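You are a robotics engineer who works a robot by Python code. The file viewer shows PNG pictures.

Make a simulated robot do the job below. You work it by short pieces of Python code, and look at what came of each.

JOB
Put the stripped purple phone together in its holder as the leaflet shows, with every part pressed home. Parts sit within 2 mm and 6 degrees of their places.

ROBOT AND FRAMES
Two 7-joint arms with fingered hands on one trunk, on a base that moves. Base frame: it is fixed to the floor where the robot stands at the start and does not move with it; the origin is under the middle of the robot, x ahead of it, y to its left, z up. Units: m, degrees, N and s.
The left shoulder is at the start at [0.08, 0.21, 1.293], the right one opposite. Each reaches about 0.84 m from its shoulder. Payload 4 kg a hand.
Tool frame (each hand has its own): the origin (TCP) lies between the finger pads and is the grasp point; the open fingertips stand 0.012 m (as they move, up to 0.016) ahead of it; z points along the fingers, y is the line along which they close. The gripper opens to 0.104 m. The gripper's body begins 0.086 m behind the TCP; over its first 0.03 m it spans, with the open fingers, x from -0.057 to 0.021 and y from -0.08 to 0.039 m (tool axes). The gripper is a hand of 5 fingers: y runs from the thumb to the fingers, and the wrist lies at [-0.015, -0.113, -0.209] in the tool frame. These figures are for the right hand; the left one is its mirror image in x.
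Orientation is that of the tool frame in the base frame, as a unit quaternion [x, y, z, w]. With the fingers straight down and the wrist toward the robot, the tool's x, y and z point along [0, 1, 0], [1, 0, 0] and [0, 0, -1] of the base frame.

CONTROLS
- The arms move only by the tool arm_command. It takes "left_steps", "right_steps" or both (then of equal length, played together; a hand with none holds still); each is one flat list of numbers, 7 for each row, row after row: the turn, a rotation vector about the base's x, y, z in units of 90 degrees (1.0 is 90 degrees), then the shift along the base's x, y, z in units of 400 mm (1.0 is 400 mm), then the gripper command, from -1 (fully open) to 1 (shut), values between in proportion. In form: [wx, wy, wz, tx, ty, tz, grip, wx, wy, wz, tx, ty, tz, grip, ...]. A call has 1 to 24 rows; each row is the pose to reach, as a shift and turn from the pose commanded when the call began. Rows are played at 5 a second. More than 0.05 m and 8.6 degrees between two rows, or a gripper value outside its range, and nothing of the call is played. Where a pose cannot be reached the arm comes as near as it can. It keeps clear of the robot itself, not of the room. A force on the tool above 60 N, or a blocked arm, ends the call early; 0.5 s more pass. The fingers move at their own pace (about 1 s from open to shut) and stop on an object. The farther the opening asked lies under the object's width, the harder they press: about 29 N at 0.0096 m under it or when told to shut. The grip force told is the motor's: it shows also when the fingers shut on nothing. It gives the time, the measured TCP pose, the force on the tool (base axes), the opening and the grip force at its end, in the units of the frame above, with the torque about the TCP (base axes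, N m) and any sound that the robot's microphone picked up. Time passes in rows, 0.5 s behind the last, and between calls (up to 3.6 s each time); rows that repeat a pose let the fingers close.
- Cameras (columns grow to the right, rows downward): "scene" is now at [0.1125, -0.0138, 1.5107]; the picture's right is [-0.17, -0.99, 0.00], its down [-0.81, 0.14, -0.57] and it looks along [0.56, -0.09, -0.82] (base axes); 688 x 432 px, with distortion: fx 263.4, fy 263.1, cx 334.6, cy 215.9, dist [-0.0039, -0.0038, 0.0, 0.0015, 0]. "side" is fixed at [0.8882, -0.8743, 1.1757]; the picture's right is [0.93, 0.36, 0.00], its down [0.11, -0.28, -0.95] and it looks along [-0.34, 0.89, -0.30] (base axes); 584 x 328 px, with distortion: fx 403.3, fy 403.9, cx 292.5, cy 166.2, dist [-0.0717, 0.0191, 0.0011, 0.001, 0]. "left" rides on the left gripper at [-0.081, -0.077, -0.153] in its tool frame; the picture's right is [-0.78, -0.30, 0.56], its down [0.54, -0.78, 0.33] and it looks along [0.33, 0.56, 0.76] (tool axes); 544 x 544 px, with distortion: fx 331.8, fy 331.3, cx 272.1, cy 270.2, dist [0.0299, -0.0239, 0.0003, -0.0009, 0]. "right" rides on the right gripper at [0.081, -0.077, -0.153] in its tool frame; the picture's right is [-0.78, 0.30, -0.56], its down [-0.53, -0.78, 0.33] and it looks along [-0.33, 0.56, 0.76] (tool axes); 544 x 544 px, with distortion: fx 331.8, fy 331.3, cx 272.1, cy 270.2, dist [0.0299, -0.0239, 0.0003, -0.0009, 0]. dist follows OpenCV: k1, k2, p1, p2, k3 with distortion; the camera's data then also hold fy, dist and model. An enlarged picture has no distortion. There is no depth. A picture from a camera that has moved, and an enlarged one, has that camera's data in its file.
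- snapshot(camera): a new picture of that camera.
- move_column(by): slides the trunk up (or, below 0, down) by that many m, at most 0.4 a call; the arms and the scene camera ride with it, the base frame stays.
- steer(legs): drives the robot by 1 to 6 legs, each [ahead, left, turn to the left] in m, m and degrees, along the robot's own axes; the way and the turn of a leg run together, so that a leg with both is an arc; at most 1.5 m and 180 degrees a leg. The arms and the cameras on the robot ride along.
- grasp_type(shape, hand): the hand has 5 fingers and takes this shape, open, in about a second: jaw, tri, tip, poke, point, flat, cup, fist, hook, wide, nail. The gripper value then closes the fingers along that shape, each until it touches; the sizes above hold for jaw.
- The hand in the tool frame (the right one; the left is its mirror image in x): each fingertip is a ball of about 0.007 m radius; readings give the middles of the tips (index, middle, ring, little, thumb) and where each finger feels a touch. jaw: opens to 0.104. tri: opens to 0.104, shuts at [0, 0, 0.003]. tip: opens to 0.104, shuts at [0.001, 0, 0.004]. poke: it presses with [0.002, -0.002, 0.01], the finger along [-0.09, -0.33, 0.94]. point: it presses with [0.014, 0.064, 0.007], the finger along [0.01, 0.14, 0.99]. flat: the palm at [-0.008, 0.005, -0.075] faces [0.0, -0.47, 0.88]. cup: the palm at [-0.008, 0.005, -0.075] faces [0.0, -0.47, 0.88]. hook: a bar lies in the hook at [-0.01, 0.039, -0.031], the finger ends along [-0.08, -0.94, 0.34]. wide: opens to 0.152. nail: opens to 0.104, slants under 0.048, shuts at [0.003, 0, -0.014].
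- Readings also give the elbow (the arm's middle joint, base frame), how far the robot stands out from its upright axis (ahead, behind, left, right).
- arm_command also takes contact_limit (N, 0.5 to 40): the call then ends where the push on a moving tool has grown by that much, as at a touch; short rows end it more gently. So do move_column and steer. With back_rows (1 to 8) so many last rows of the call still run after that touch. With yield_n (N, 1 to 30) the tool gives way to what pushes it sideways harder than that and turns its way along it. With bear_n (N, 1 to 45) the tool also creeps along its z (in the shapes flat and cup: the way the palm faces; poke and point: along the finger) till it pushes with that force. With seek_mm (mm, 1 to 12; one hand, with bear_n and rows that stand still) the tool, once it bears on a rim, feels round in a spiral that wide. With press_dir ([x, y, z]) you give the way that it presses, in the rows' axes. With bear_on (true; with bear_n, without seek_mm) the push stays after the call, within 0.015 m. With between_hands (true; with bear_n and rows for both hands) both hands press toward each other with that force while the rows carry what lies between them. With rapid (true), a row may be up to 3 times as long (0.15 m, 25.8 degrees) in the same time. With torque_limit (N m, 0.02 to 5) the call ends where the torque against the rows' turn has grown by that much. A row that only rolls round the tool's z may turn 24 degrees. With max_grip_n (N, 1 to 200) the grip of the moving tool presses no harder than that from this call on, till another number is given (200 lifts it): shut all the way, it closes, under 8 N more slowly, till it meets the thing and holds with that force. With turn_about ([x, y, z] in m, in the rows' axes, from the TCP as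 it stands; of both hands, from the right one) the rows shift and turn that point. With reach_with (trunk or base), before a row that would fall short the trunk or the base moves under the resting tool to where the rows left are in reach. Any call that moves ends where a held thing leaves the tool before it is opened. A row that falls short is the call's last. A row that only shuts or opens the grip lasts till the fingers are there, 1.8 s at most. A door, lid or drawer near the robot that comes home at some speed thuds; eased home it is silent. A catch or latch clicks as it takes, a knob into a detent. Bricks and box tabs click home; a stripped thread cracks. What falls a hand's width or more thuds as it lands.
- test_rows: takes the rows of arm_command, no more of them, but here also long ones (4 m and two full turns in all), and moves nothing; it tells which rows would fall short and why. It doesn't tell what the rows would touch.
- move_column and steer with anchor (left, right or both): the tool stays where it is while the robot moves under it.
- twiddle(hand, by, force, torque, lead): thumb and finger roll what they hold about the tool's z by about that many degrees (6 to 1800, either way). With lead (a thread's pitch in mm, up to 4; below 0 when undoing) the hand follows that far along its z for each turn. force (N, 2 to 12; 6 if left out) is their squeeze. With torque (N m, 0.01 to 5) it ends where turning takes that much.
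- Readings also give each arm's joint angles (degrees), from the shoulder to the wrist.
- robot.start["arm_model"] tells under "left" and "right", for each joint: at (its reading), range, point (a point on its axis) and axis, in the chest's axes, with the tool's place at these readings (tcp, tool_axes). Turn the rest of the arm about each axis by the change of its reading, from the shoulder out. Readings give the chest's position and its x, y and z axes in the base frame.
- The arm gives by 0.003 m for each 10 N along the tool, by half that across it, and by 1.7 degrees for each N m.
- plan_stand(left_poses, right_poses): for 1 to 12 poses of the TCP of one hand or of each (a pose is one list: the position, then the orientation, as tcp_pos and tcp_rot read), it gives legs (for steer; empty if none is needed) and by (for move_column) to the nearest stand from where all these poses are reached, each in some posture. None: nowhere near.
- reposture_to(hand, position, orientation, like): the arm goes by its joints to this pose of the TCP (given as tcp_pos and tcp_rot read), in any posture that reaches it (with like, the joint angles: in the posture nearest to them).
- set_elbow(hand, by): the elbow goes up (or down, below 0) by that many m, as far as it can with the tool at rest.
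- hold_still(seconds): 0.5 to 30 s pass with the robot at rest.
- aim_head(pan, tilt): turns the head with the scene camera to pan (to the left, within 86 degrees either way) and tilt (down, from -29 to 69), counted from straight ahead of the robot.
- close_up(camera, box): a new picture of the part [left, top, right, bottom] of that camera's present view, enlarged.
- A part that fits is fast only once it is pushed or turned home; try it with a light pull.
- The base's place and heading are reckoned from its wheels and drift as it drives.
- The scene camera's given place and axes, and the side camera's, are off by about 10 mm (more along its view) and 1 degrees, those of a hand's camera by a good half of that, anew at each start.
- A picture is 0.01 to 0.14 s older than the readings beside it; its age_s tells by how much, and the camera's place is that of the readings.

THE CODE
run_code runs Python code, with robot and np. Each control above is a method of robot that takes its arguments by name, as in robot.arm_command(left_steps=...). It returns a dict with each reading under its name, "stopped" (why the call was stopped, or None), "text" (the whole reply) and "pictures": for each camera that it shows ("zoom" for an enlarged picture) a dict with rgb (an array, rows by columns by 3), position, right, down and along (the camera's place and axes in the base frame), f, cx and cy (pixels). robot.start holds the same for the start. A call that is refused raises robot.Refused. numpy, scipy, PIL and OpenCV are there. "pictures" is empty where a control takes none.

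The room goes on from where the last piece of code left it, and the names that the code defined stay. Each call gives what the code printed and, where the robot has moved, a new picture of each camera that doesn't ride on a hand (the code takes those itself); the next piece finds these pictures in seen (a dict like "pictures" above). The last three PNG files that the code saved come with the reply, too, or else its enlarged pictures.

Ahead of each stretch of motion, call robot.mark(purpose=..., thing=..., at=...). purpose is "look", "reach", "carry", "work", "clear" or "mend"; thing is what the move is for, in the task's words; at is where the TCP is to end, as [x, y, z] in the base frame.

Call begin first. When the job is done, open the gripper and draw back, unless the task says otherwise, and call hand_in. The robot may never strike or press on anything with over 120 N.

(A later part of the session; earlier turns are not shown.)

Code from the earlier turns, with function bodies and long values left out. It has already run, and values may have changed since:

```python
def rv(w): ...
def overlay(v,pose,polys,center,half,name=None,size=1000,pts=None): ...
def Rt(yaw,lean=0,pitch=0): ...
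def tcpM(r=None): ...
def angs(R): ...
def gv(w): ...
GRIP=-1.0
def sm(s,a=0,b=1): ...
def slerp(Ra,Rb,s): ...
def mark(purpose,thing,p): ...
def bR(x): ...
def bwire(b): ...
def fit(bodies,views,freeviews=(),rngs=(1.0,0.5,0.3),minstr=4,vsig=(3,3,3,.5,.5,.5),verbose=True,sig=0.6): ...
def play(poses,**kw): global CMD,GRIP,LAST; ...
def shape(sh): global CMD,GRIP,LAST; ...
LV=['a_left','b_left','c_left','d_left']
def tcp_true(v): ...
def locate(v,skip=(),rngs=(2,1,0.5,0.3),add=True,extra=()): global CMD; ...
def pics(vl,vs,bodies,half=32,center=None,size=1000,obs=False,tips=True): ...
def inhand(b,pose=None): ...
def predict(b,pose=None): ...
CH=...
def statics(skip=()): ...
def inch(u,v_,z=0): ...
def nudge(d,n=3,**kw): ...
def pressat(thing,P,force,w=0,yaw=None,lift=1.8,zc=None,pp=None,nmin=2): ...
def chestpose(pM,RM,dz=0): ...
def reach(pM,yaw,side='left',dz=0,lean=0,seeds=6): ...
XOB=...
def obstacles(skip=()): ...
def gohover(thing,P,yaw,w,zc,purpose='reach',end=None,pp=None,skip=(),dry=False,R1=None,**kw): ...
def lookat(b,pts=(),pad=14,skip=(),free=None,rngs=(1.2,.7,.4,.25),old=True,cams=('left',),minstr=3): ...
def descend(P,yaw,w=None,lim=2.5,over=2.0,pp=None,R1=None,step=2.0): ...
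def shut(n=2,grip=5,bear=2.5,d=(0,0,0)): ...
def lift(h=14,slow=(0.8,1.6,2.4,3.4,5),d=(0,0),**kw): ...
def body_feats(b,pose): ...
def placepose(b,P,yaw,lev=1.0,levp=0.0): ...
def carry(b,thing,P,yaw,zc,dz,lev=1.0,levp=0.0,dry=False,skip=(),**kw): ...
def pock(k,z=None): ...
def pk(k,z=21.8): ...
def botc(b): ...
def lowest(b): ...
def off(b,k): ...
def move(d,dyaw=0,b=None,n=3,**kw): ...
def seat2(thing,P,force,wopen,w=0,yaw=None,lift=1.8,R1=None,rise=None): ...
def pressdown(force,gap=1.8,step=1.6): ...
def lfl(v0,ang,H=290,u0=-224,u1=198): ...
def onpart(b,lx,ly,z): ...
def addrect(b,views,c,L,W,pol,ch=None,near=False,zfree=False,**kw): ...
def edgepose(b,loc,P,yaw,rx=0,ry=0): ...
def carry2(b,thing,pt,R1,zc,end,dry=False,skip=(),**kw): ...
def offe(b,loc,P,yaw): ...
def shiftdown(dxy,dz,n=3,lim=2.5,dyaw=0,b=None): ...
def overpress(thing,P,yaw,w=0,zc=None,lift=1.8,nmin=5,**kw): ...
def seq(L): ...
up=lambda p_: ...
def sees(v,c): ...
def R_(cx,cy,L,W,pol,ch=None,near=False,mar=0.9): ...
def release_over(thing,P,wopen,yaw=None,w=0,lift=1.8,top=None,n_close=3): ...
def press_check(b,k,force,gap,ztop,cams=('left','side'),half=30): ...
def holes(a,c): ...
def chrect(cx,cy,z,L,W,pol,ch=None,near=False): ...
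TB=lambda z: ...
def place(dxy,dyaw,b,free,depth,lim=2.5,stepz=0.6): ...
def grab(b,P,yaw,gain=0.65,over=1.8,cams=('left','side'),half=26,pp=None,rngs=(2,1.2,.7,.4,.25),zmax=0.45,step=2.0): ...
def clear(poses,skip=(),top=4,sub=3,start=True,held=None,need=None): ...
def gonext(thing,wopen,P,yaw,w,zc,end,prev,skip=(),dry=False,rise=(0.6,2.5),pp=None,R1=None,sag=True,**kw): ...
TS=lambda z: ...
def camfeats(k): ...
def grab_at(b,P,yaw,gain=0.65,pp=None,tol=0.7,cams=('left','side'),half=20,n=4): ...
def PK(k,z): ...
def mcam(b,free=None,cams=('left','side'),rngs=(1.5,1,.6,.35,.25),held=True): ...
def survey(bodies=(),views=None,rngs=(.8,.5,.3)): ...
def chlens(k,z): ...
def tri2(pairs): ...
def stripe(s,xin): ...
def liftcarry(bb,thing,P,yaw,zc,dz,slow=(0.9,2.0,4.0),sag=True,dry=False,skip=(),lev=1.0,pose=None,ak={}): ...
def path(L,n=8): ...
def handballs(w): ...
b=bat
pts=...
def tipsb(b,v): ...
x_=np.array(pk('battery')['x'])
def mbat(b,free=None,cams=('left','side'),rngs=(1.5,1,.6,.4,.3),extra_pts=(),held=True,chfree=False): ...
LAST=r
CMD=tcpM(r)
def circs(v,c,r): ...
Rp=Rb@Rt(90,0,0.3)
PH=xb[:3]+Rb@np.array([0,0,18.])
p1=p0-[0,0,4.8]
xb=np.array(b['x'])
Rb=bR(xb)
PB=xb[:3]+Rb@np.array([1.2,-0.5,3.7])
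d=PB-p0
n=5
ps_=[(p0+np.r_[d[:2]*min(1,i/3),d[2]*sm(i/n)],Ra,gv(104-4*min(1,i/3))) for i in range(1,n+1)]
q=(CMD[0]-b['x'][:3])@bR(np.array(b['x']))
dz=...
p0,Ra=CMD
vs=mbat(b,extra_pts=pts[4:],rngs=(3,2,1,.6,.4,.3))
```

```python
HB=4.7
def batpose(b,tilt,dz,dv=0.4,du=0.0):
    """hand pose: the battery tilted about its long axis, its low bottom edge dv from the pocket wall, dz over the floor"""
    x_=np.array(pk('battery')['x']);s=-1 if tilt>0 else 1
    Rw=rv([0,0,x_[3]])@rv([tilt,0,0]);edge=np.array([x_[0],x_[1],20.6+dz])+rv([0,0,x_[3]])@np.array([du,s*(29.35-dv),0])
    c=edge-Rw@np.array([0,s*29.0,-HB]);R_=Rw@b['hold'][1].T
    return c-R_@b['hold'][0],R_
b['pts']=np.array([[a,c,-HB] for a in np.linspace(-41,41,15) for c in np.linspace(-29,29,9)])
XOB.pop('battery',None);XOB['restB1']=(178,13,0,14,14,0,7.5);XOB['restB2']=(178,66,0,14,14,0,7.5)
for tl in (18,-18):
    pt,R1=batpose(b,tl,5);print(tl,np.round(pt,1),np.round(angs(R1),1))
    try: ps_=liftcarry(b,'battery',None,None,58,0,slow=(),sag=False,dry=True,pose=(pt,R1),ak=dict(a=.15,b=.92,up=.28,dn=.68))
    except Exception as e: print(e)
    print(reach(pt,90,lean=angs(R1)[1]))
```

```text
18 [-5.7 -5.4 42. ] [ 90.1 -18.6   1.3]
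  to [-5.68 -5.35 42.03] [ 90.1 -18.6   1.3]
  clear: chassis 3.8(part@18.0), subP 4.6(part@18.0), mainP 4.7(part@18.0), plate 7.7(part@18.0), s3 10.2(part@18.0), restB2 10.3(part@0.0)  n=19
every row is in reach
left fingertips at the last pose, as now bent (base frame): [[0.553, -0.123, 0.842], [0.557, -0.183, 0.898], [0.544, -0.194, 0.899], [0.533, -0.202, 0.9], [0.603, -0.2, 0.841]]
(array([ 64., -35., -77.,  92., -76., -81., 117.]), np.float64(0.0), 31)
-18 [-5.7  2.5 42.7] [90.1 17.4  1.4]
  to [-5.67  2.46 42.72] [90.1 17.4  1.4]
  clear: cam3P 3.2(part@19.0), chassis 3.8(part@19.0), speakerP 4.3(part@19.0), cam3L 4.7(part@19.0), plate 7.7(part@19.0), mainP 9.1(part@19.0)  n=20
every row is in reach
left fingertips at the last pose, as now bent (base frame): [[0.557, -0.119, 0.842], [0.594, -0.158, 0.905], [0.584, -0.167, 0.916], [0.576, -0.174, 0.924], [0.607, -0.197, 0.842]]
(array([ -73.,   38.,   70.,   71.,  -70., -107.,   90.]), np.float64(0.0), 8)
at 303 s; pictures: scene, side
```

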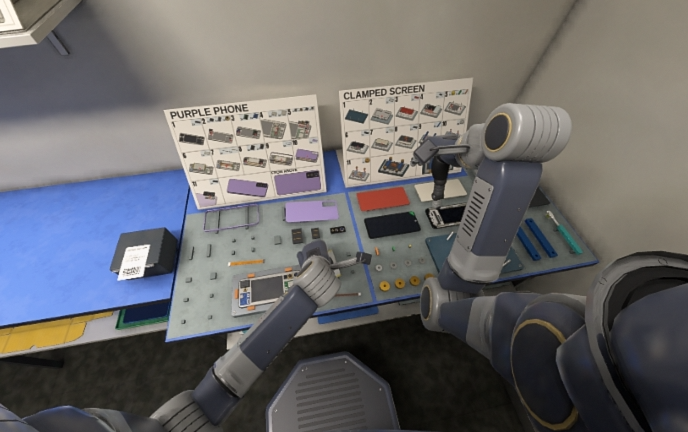

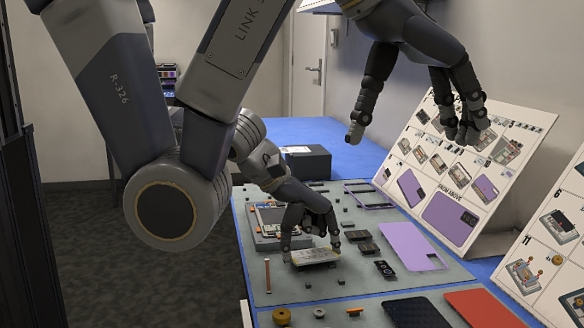

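```python
pt,R1=batpose(b,18,7.0)
r=liftcarry(b,'battery',None,None,60,0,slow=(),sag=False,pose=(pt,R1),ak=dict(a=.15,b=.92,up=.28,dn=.68))
print(LAST['left_joint angles'],LAST['left_elbow'])
cpts=[inch(u_,v_,22) for u_ in(-85,85) for v_ in(-45,45)]
vs=mbat(b,extra_pts=cpts,rngs=(3,2,1,.6,.4,.3),cams=('left','side','scene'),chfree=True)
pics(vs[0],vs[1],[b,pk('battery')],half=70,size=1100);overlay(vs[2],vs[2]['pose'],bwire(b)+bwire(pk('battery')),b['x'][:3],70,'c.png',1100);
```

```text
to [-5.68 -5.35 44.03] [ 90.1 -18.6   1.3]
  clear: chassis 5.8(part@18.0), mainP 6.2(part@18.0), subP 6.2(part@18.0), plate 9.7(part@18.0), restB2 10.5(part@0.0), s3 11.0(part@18.0)  n=19
t=307.4 stop: None | tcp [-5.55 -5.93 45.74] ang [ 89.63 -18.48   1.78] F [-0.1 -0.7 -1.2] w 81.7 gf 9.8 idx [-0.8 47.5  5.3] th [  0.  -44.3   2.3]
   > left_touch: [[-0.0009, 0.0426, 0.0044], -, -, -, [-0.0004, -0.039, 0.0027]]
   > left joints allow a turn about the tool's z of: [160.0, -10.0]
    err [ 0.13 -0.58  1.72] [-0.1   0.49 -0.33]
[-32.8, 3.6, -17.1, 91.5, -38.9, -112.5, 136.7] [0.2918, -0.2226, 0.992]
view v140_scene [ 0.49  0.4  -0.37 -0.13  0.14 -0.04] sd [0.52 0.62 0.46 0.05 0.04 0.02] inl 348/397 med 0.28
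view v139_left [ 0.8   1.1   0.22 -0.12  0.14  0.1 ] sd [0.06 0.07 0.04 0.02 0.02 0.01] inl 556/688 med 0.39
   true tcp [-5.19 -5.81 46.01] [ 89.61 -18.4    1.88]  read-true [-0.36 -0.12 -0.27] [ 0.02 -0.08 -0.1 ]
   chassis [ 0.3  -0.39 21.85  0.02]
battery  [-7.79 -3.57 42.62 -0.67 17.2   0.65 82.   57.16  4.53] sd [0.02 0.01 0.03 0.03 0.04 0.02] v139_left:123/0.44 v139_side:163/0.38 v140_scene:41/0.29
   in hand [-0.99  2.5   4.01]
   tilt in hand [178.9   1.3 -89.7]
   tips in part: idx [-45.   -0.4  -0.3] mid [  6.4 -11.1  62.1] th [46.8 -0.8  0.6]
at 307 s; pictures: scene, side, a.png, b.png, c.png
```

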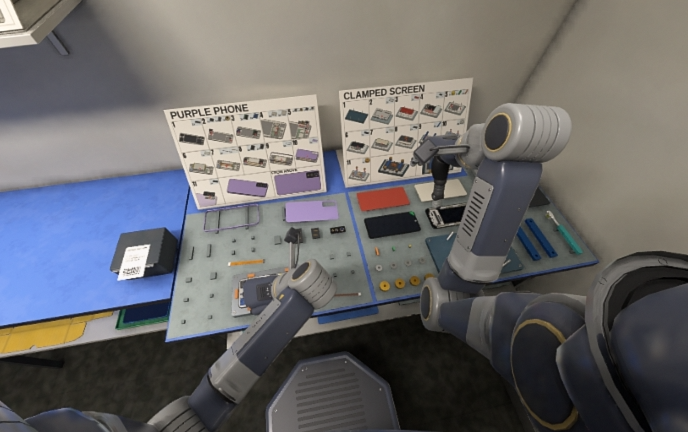

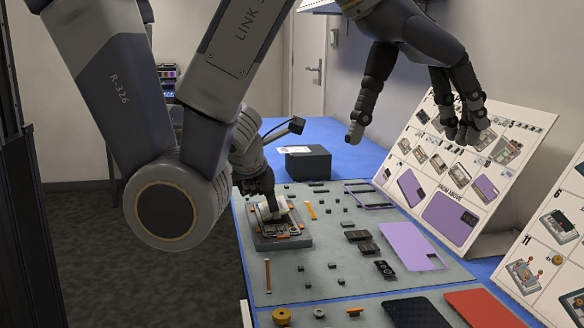

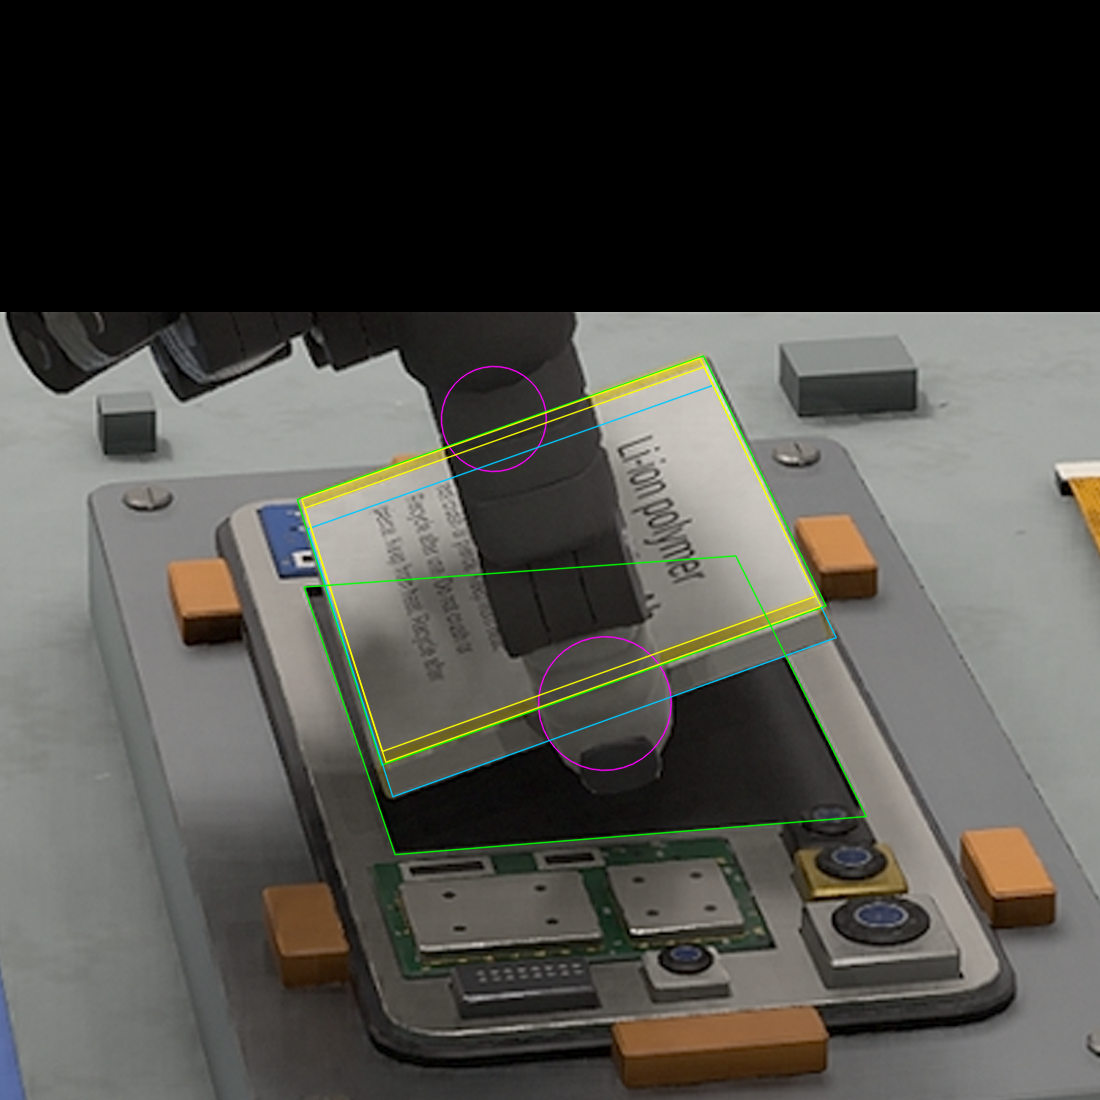

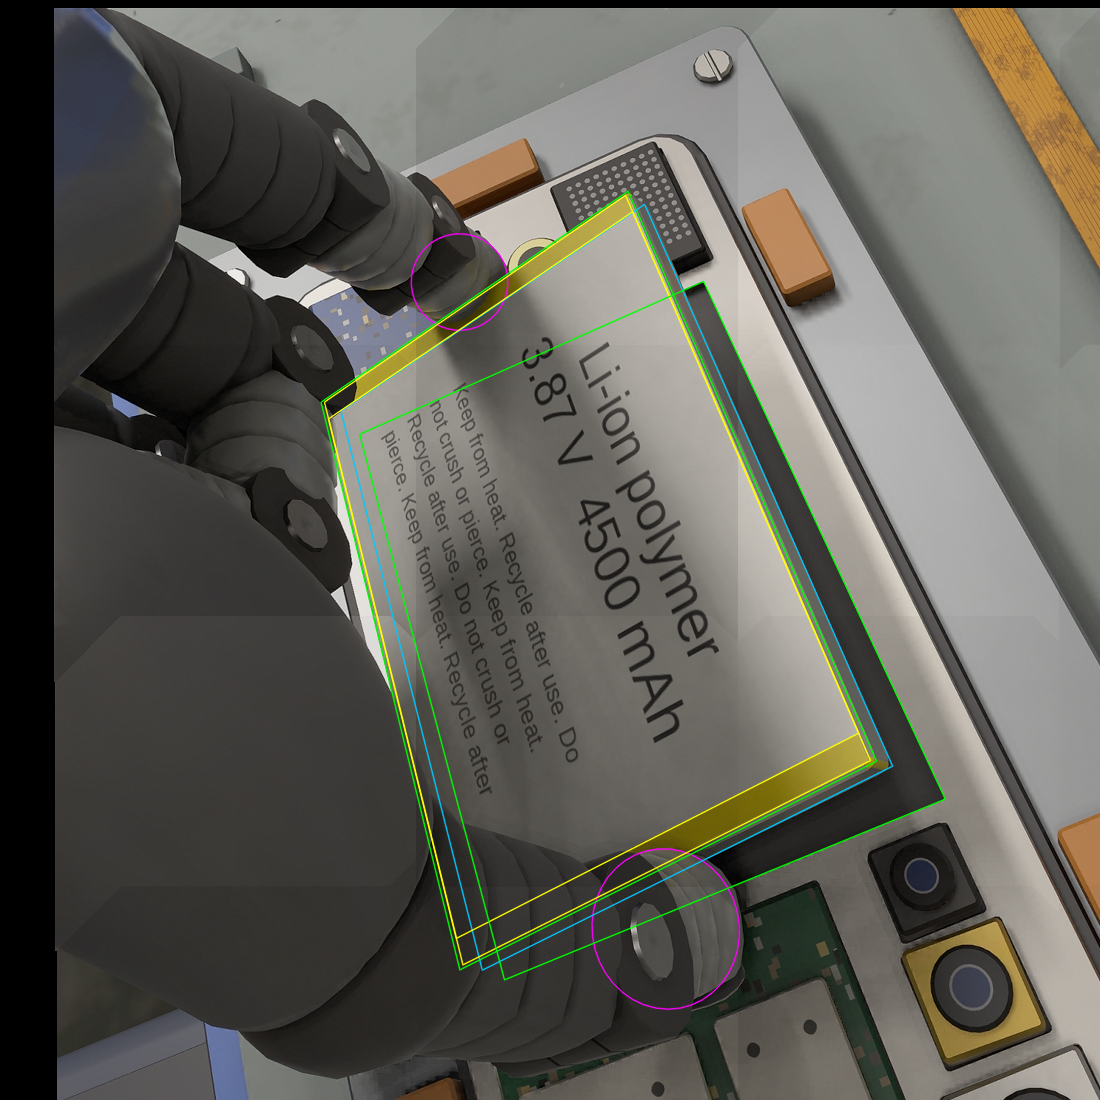

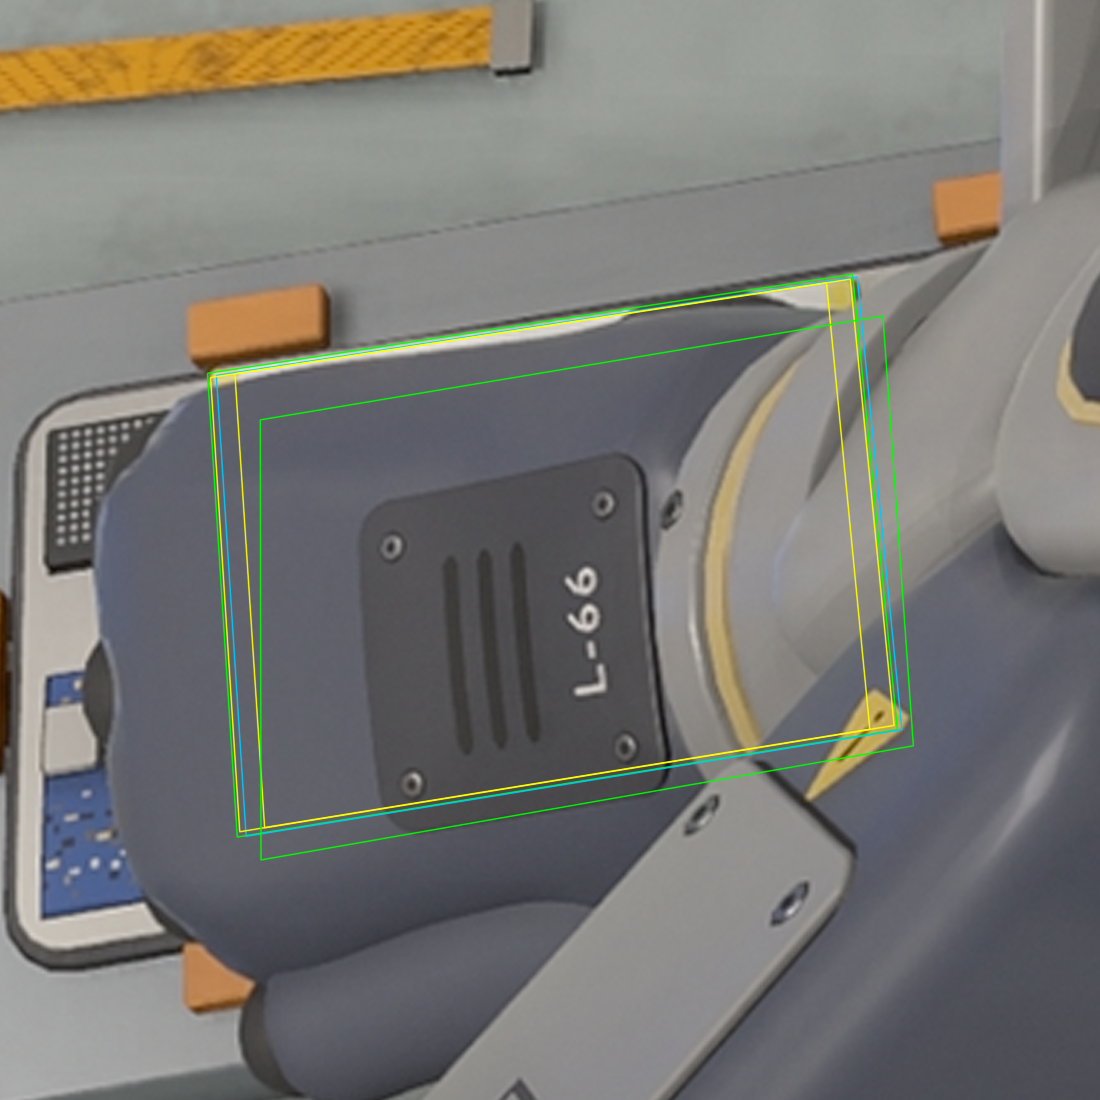

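```python
def lowedge(b):
    x=np.array(b['x']);E=x[:3]+np.array([[-41,-29,-HB],[41,-29,-HB]])@bR(x).T;x_=np.array(pk('battery')['x']);q=(E-[x_[0],x_[1],0])@rv([0,0,x_[3]])
    print('   low edge: du %.2f  from wall %.2f %.2f  z %.2f %.2f'%(q[:,0].mean(),q[0,1]+29.35,q[1,1]+29.35,q[0,2],q[1,2]));return q
lowedge(b)
pt,R1=batpose(b,17.7,3.6,dv=0.6,du=-0.9);p0,Ra=CMD;d=pt-p0;print(np.round(d,2),np.round(angs(R1)-angs(Ra),2))
d[:2]*=0.7
ps_=[(p0+np.r_[d[:2]*min(1,i/2),d[2]*sm(i/4)],slerp(Ra,R1,min(1,i/2)),1.0) for i in range(1,5)]
r=play(ps_,max_grip_n=3.5,contact_limit=3)
vs=mbat(b,extra_pts=cpts,rngs=(2.5,1.5,1,.6,.4,.3),cams=('left','side'),chfree=True);lowedge(b)
pics(vs[0],vs[1],[b,pk('battery')],half=55,size=1100)
```

```text
low edge: du 0.05  from wall 0.19 -0.51  z 30.00 29.11
[-1.33  0.64 -5.12] [ 0.7  -0.5  -0.66]
t=308.7 stop: None | tcp [-6.26 -5.93 40.54] ang [ 90.3  -19.06   0.76] F [ 0.5 -0.2 -0.8] w 81.6 gf 3.5 idx [ 0.2 48.6  5.3] th [  0.1 -45.2   2.8]
   > left_touch: [[0.0004, 0.0428, 0.0042], -, -, -, [-0.0005, -0.0384, 0.0029]]
   > left joints allow a turn about the tool's z of: [160.0, -10.0]
    err [-0.15 -0.61 -0.38] [ 0.24 -0.45 -0.19]
view v141_left [ 1.03  1.32  0.24 -0.18  0.15  0.11] sd [0.05 0.05 0.03 0.02 0.01 0.01] inl 633/706 med 0.33
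   true tcp [-5.11 -5.92 40.46] [ 90.37 -18.9    0.94]  read-true [-1.15 -0.01  0.08] [-0.07 -0.16 -0.17]
   chassis [ 0.3  -0.39 21.85  0.02]
battery  [-8.03 -3.67 36.76  0.65 17.34 -0.51 82.   57.16  4.53] sd [0.01 0.01 0.03 0.02 0.05 0.02] v141_left:140/0.18 v141_side:143/0.50
   in hand [-0.94  2.83  4.29]
   tilt in hand [178.4   1.4 -90.3]
   tips in part: idx [-45.8  -0.9   0. ] mid [  6.5 -11.8  59.3] th [48.  -1.3  0.3]
   low edge: du 0.51  from wall -0.56 0.12  z 23.28 23.98
at 309 s; pictures: scene, side, a.png, b.png
```

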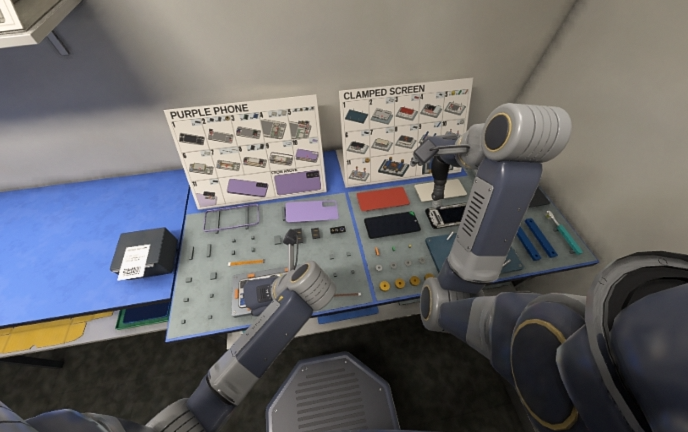

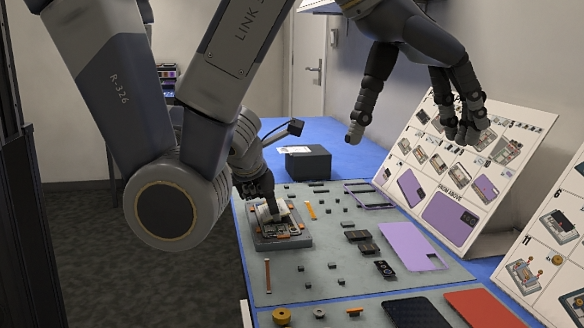

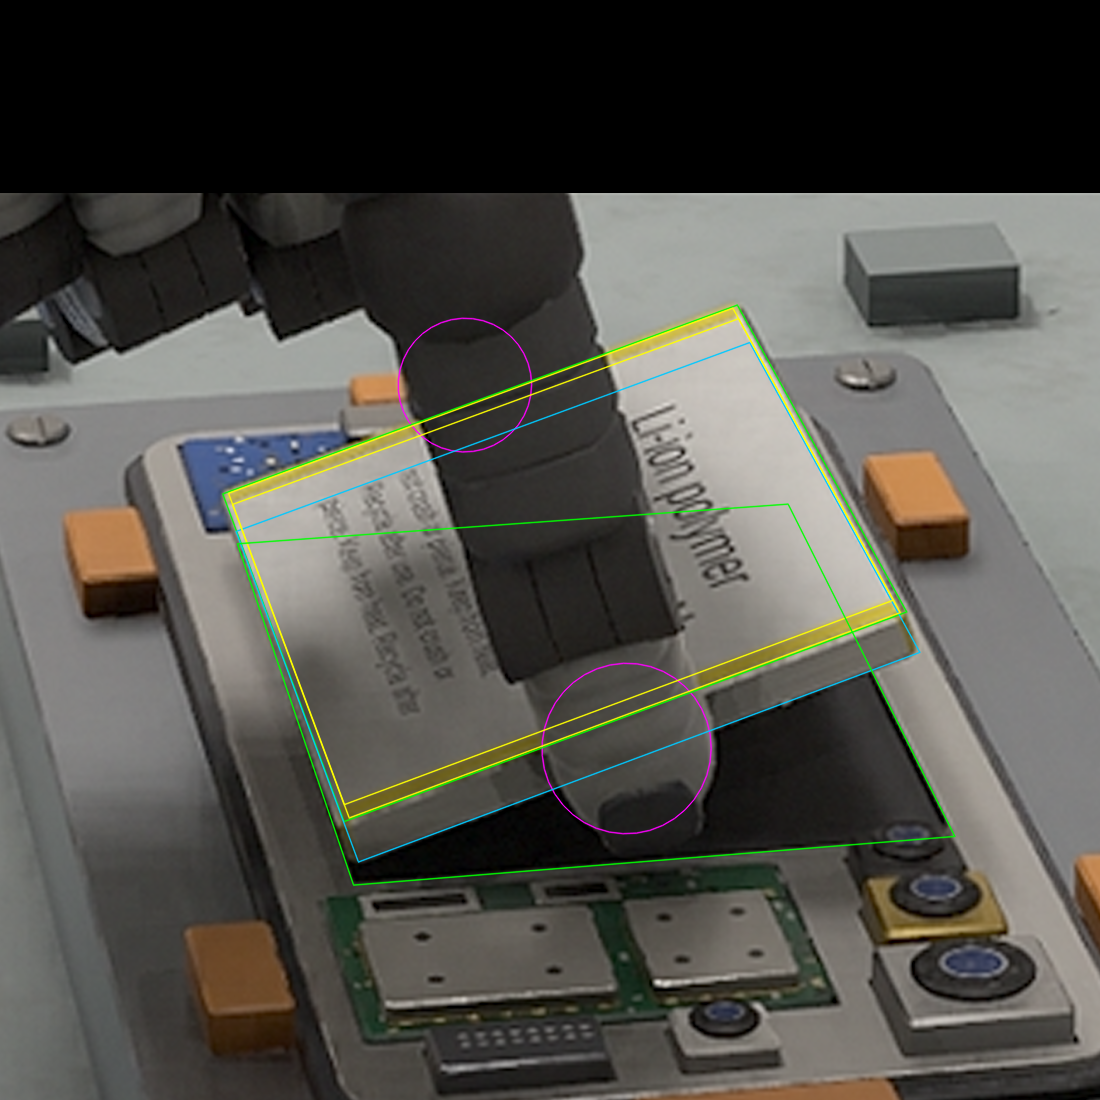

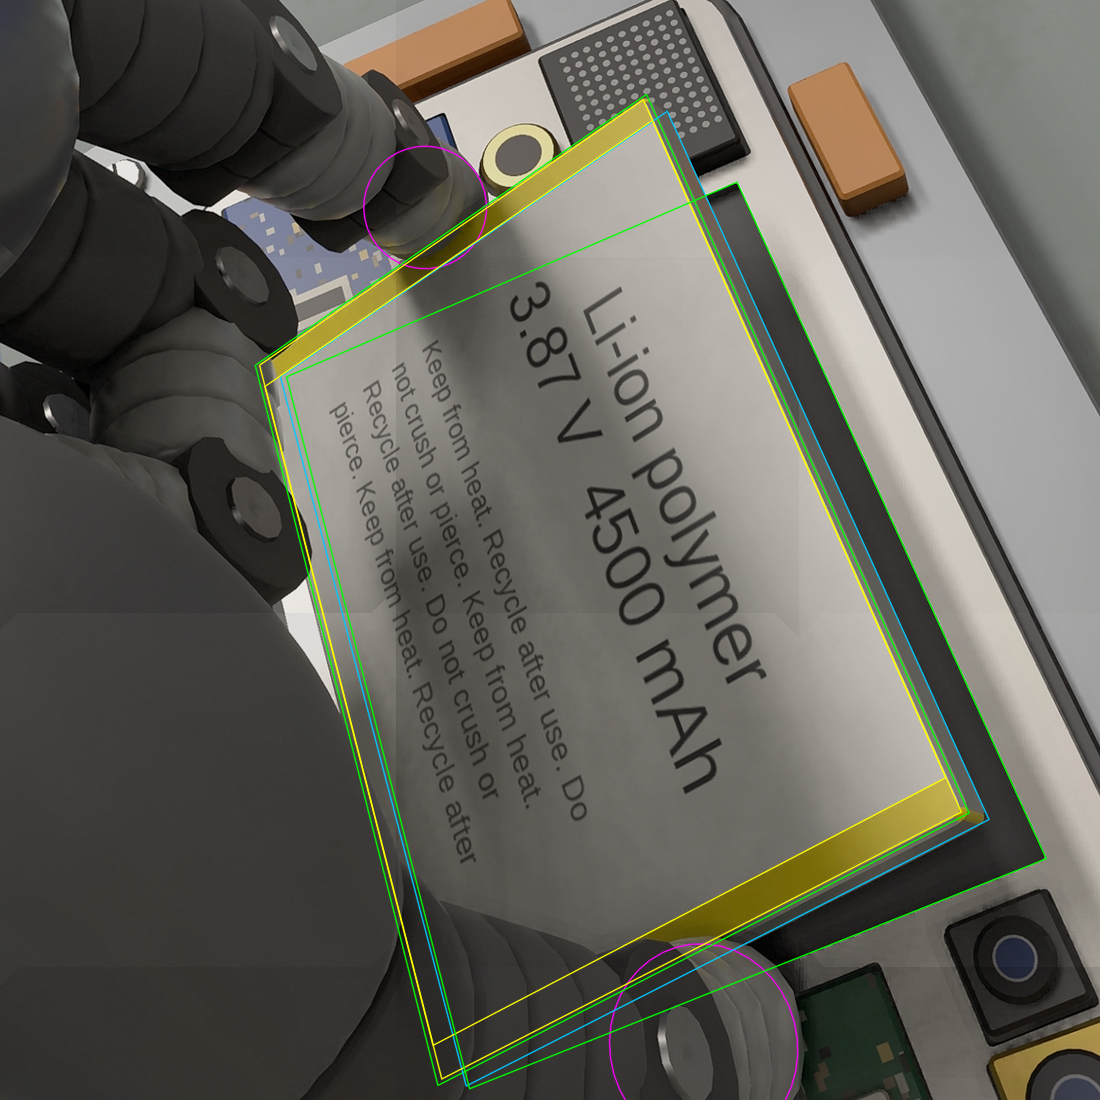

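```python
pt,R1=batpose(b,17.4,1.9,dv=0.75,du=0.0);p0,Ra=CMD;d=pt-p0;print(np.round(d,2),np.round(angs(R1)-angs(Ra),2))
R1=slerp(Ra,R1,0.8)
ps_=[(p0+np.r_[d[:2]*min(1,i/2),d[2]*sm(i/3)],slerp(Ra,R1,min(1,i/2)),1.0) for i in range(1,4)]
r=play(ps_,contact_limit=2)
vs=mbat(b,extra_pts=cpts,rngs=(1.5,1,.6,.4,.3),cams=('left','side'),chfree=True);lowedge(b)
pics(vs[0],vs[1],[b,pk('battery')],half=55,size=1100)
```

```text
[-0.17  0.93 -1.13] [-0.64 -0.06  0.52]
t=309.6 stop: None | tcp [-7.45 -2.84 38.94] ang [ 89.59 -19.23   1.44] F [0.3 0.2 0.2] w 81.6 gf 3.7 idx [ 0.2 48.6  5.3] th [  0.1 -45.2   2.8]
   > left_touch: [[-0.0002, 0.043, 0.0035], -, -, -, [0.0, -0.0387, 0.0031]]
   > left joints allow a turn about the tool's z of: [160.0, -10.0]
    err [-2.18  2.14 -0.4 ] [ 0.29  0.08 -0.24]
view v142_left [-2.43 -0.14  0.61  0.17 -0.69 -0.05] sd [0.07 0.07 0.04 0.02 0.02 0.01] inl 393/492 med 0.43
   true tcp [-7.21 -3.86 38.39] [ 89.88 -19.36   0.67]  read-true [-0.24  1.02  0.56] [-0.29  0.13  0.77]
   chassis [ 0.33 -0.37 21.85 -0.08]
battery  [-10.26  -1.41  34.23  -0.16  17.89  -0.31  82.    57.16   4.53] sd [0.02 0.01 0.03 0.02 0.05 0.03] v142_left:140/0.11 v142_side:109/0.61
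   in hand [-0.9   3.01  4.77]
   tilt in hand [178.6   0.9 -90. ]
   tips in part: idx [-45.6  -1.2   0.2] mid [  7.2 -11.6  59.1] th [48.2 -1.   1.1]
   low edge: du -2.09  from wall 2.25 2.00  z 20.64 21.06
at 310 s; pictures: scene, side, a.png, b.png
```

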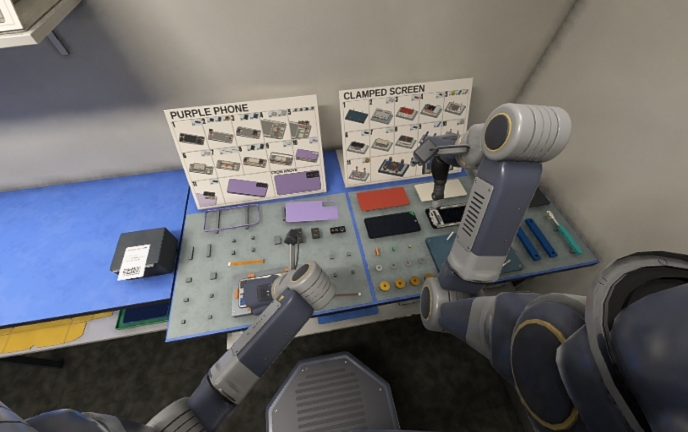

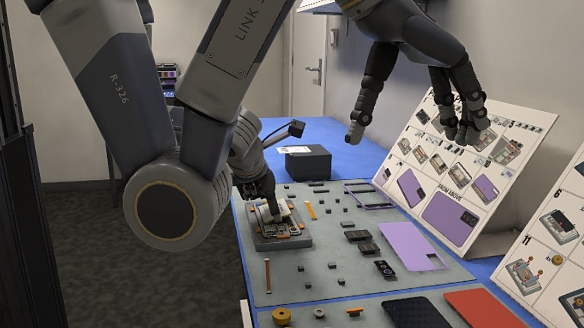

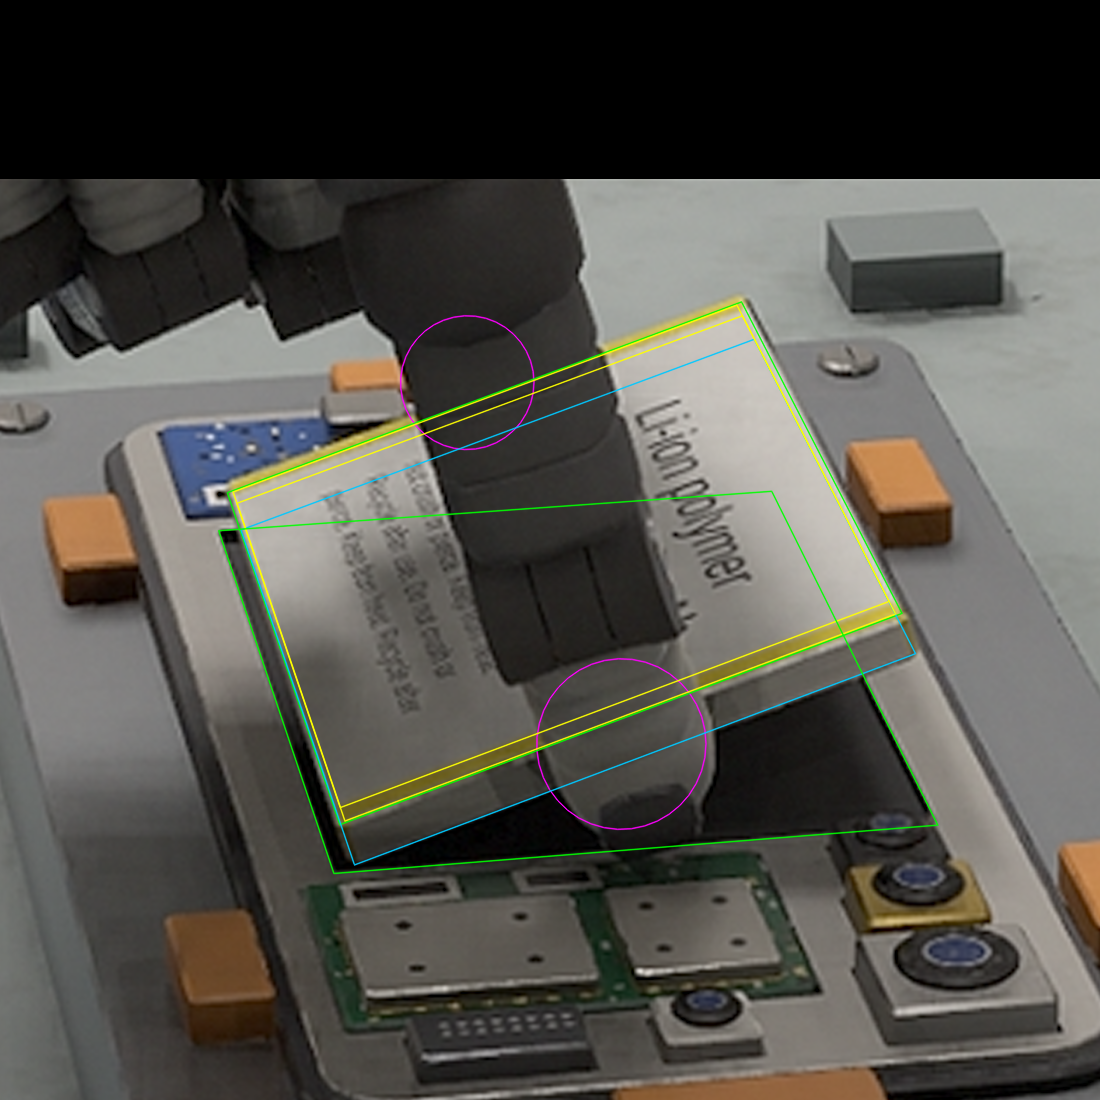

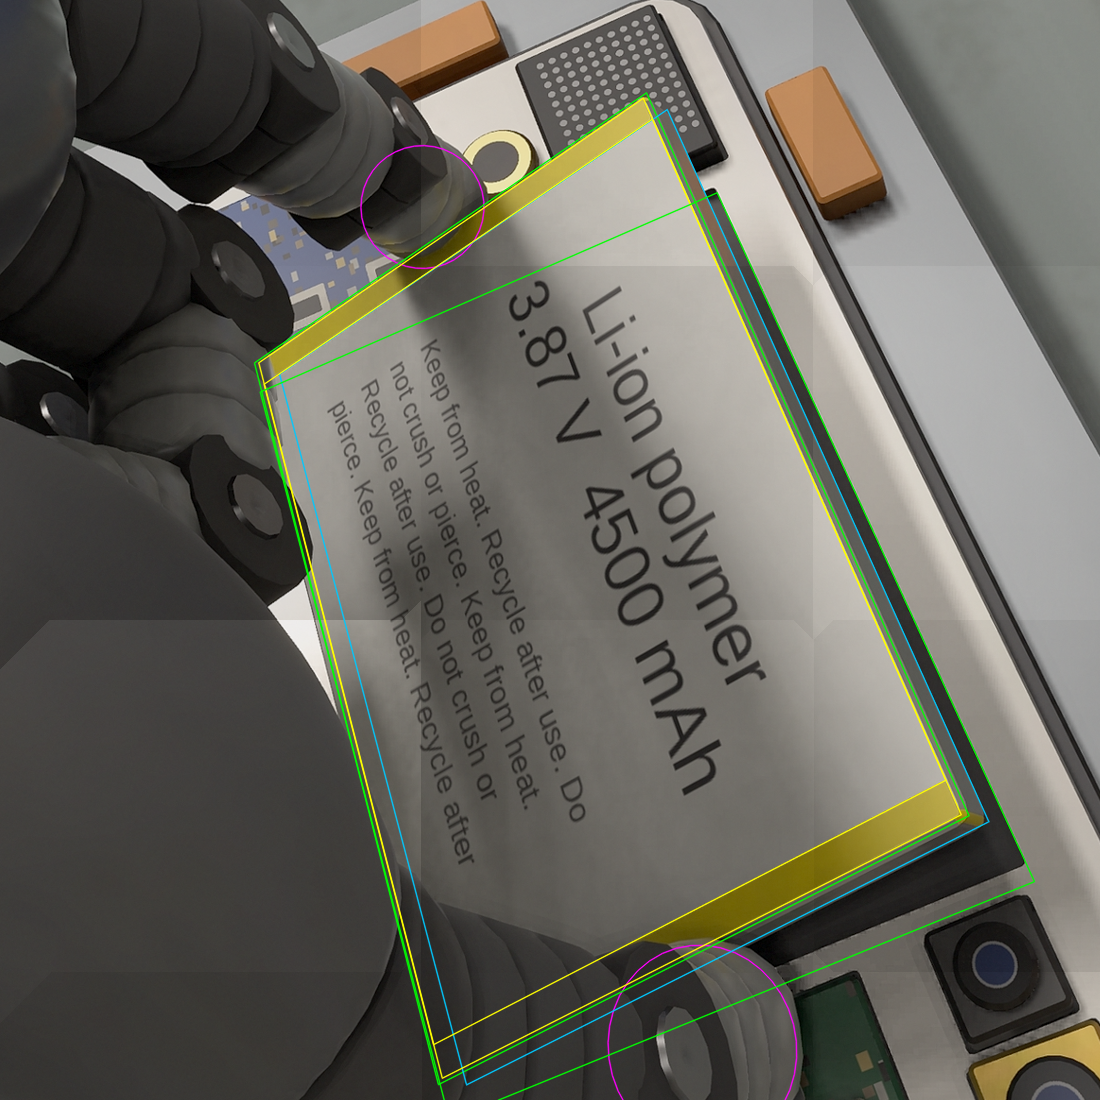

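```python
def relocate(v,skip=(),offs=None,verbose=True):
    """several starts; keep the one with most edges matched"""
    global CMD
    p,R=v.setdefault('pose0',v['pose']);best=None;st=statics(skip)
    offs=offs or [(0,0,0)]+[(a,c,0) for a,c in((2,0),(-2,0),(0,2),(0,-2))]
    for o in offs:
        v['pose']=(p+np.array(o,float),R)
        s=fit(st,[v],[v],rngs=(1.5,.8,.5,.3),minstr=2,sig=1,vsig=(1.5,1.5,1.5,.2,.2,.2),verbose=False)
        r_=s.fun[:-6];sc=np.sum(np.exp(-(r_/0.55)**2))
        if best is None or sc>best[0]: best=(sc,v['pose'],o)
        if verbose: print('   start',o,'score %.0f'%sc,np.round(tcp_true(v)[0],2))
    v['pose']=best[1];p,R=tcp_true(v);CMD=(p,R);t=p+np.array(v['read']['left_fingertips'])*1000@R.T;v['tips']=t
    print('   true tcp',np.round(p,2),np.round(angs(R),2));return p,R
CH['x'][:4]=[0.3,-0.39,21.85,0.02]
relocate(vs[0],skip=['battery'],offs=[(0,0,0),(3,1,0),(4,2,0),(2,3,0),(2,0,0)])
b['x'][:6]=[-8.7,-0.5,35,0,17.5,0];b['free']=dict(u=1.5,v=1.5,z=1.5,yaw=2,rx=4,ry=2);fit([b],vs,rngs=(2,1.2,.6,.4,.3),minstr=3);inhand(b);lowedge(b)
pics(vs[0],vs[1],[b,pk('battery')],half=55,size=1100)
```

```text
   start (0, 0, 0) score 254 [-7.22 -3.87 38.38]
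   start (3, 1, 0) score 406 [-5.29 -3.79 39.18]
   start (4, 2, 0) score 31 [-2.77 -1.25 39.09]
   start (2, 3, 0) score 129 [-5.3  -0.65 39.24]
   start (2, 0, 0) score 406 [-5.29 -3.79 39.18]
   true tcp [-5.29 -3.79 39.18] [ 89.71 -18.96   1.49]
battery  [-8.13 -0.13 36.07 -0.02 17.27  0.13 82.   57.16  4.53] sd [0.02 0.01 0.03 0.02 0.05 0.02] v142_left:136/0.15 v142_side:102/0.42
   in hand [-2.43  2.75  4.2 ]
   low edge: du 0.05  from wall 3.30 3.29  z 23.06 22.88
at 310 s; pictures: a.png, b.png
```

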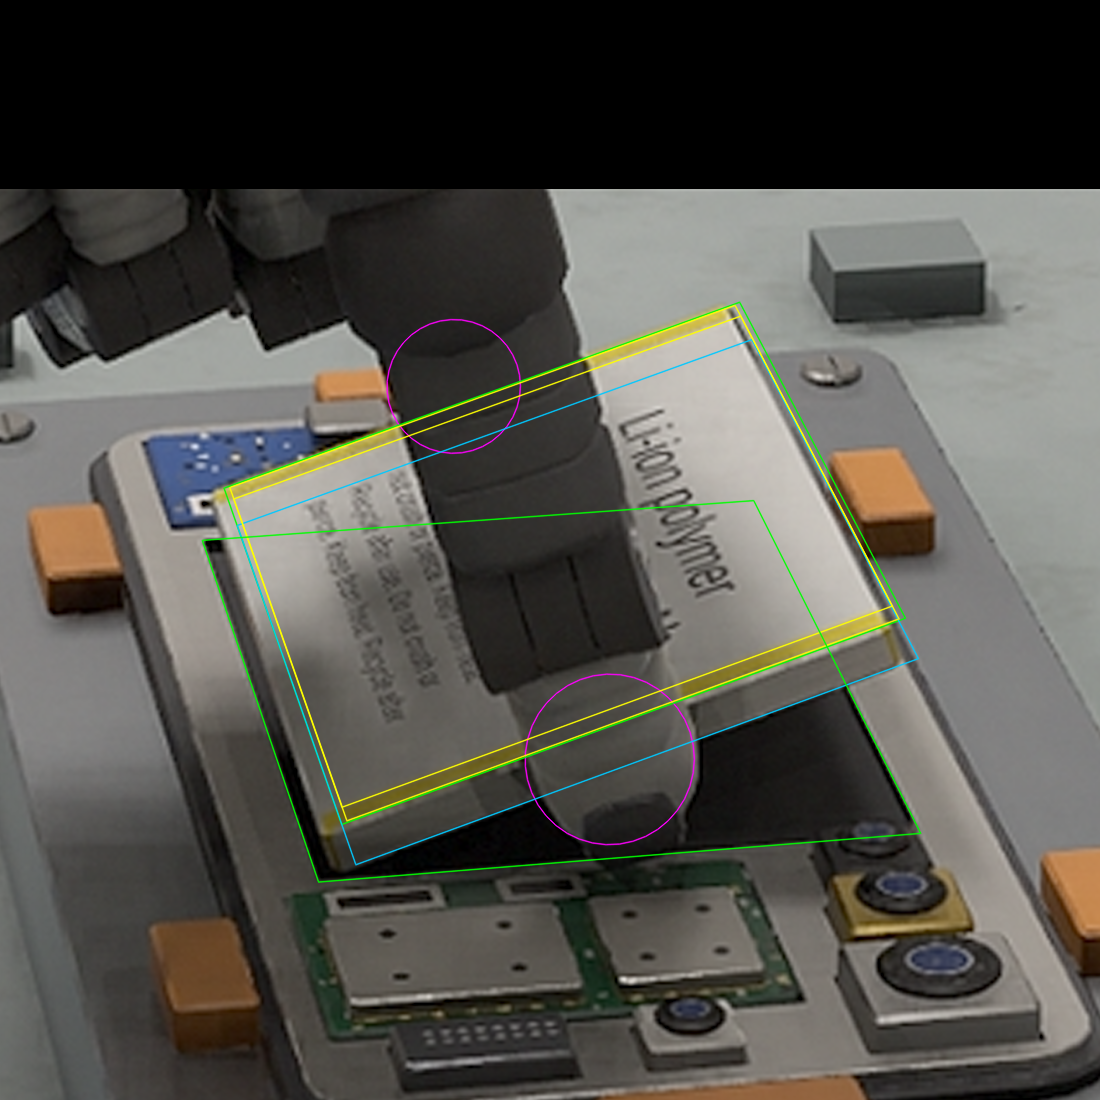

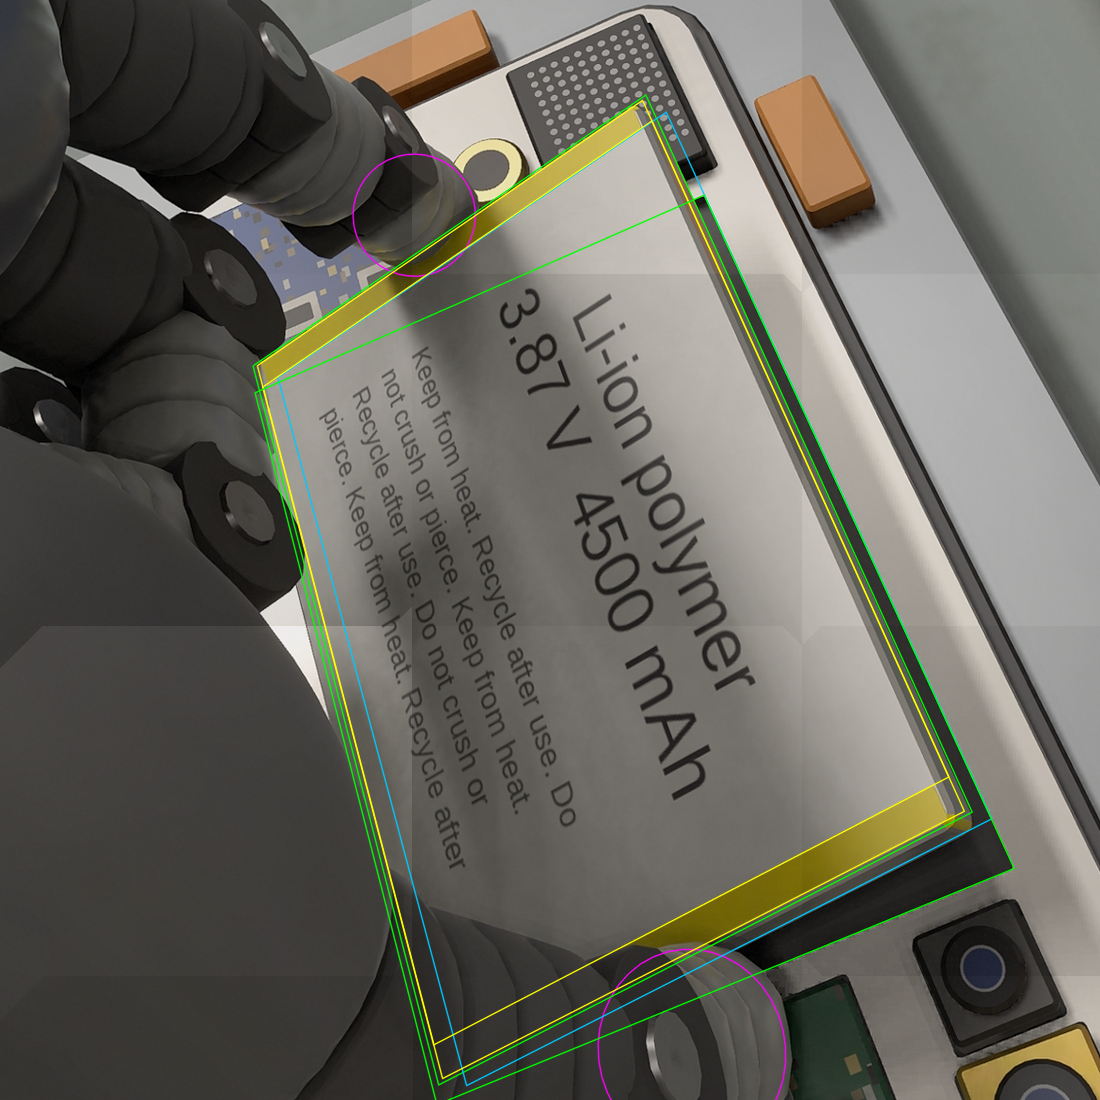

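```python
b['hold']=(np.array([-0.94,2.8,4.3]),b['hold'][1]);predict(b)
b['free']=dict(u=1,v=1,z=1,yaw=2,rx=3,ry=2);fit([b],vs,rngs=(.8,.6,.4,.3),minstr=3);inhand(b);lowedge(b)
pics(vs[0],vs[1],[b,pk('battery')],half=55,size=1100)
_loc0=locate if '_loc0' not in globals() else _loc0
def locate(v,skip=(),rngs=None,add=True,extra=()):
    """robust: starts from the reading, and from the last true pose moved as the reading moved"""
    global CMD,LASTLOC
    p,R=v.setdefault('pose0',v['pose']);st=statics(skip)+[dict(b_,free={}) for b_ in extra];best=None
    offs=[np.zeros(3)]+[np.array(o,float) for o in((1.8,0,0),(-1.8,0,0),(0,1.8,0),(0,-1.8,0))]
    for o in offs:
        v['pose']=(p+o,R);s=fit(st,[v],[v],rngs=(1.5,.8,.5,.3),minstr=2,sig=1,vsig=(1.5,1.5,1.5,.2,.2,.2),verbose=False)
        sc=np.sum(np.exp(-(s.fun[:-6]/0.55)**2))-0.3*np.sum((v['pose'][0]-p)**2)
        if best is None or sc>best[0]+1: best=(sc,v['pose'],o,len(s.fun)-6)
    v['pose']=best[1]
    if add and v['name'] not in LV: LV.append(v['name'])
    p,R=tcp_true(v);pr,Rr=tcpM(v['read']);print('   true tcp',np.round(p,2),np.round(angs(R),2),' read-true',np.round(pr-p,2),np.round(angs(Rr)-angs(R),2),'score %.0f/%d'%(best[0],best[3]))
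    CMD=(p,R);t=p+np.array(v['read']['left_fingertips'])*1000@R.T;v['occ']=[(t[0],8),(t[4],9)];v['tips']=t
    return p,R
```

```text
battery  [-8.17 -1.45 35.6  -0.11 17.3   0.15 82.   57.16  4.53] sd [0.02 0.01 0.03 0.03 0.05 0.02] v142_left:135/0.19 v142_side:159/0.57
   in hand [-1.03  2.78  4.21]
   low edge: du -0.04  from wall 2.04 1.92  z 22.59 22.38
at 310 s; pictures: a.png, b.png
```

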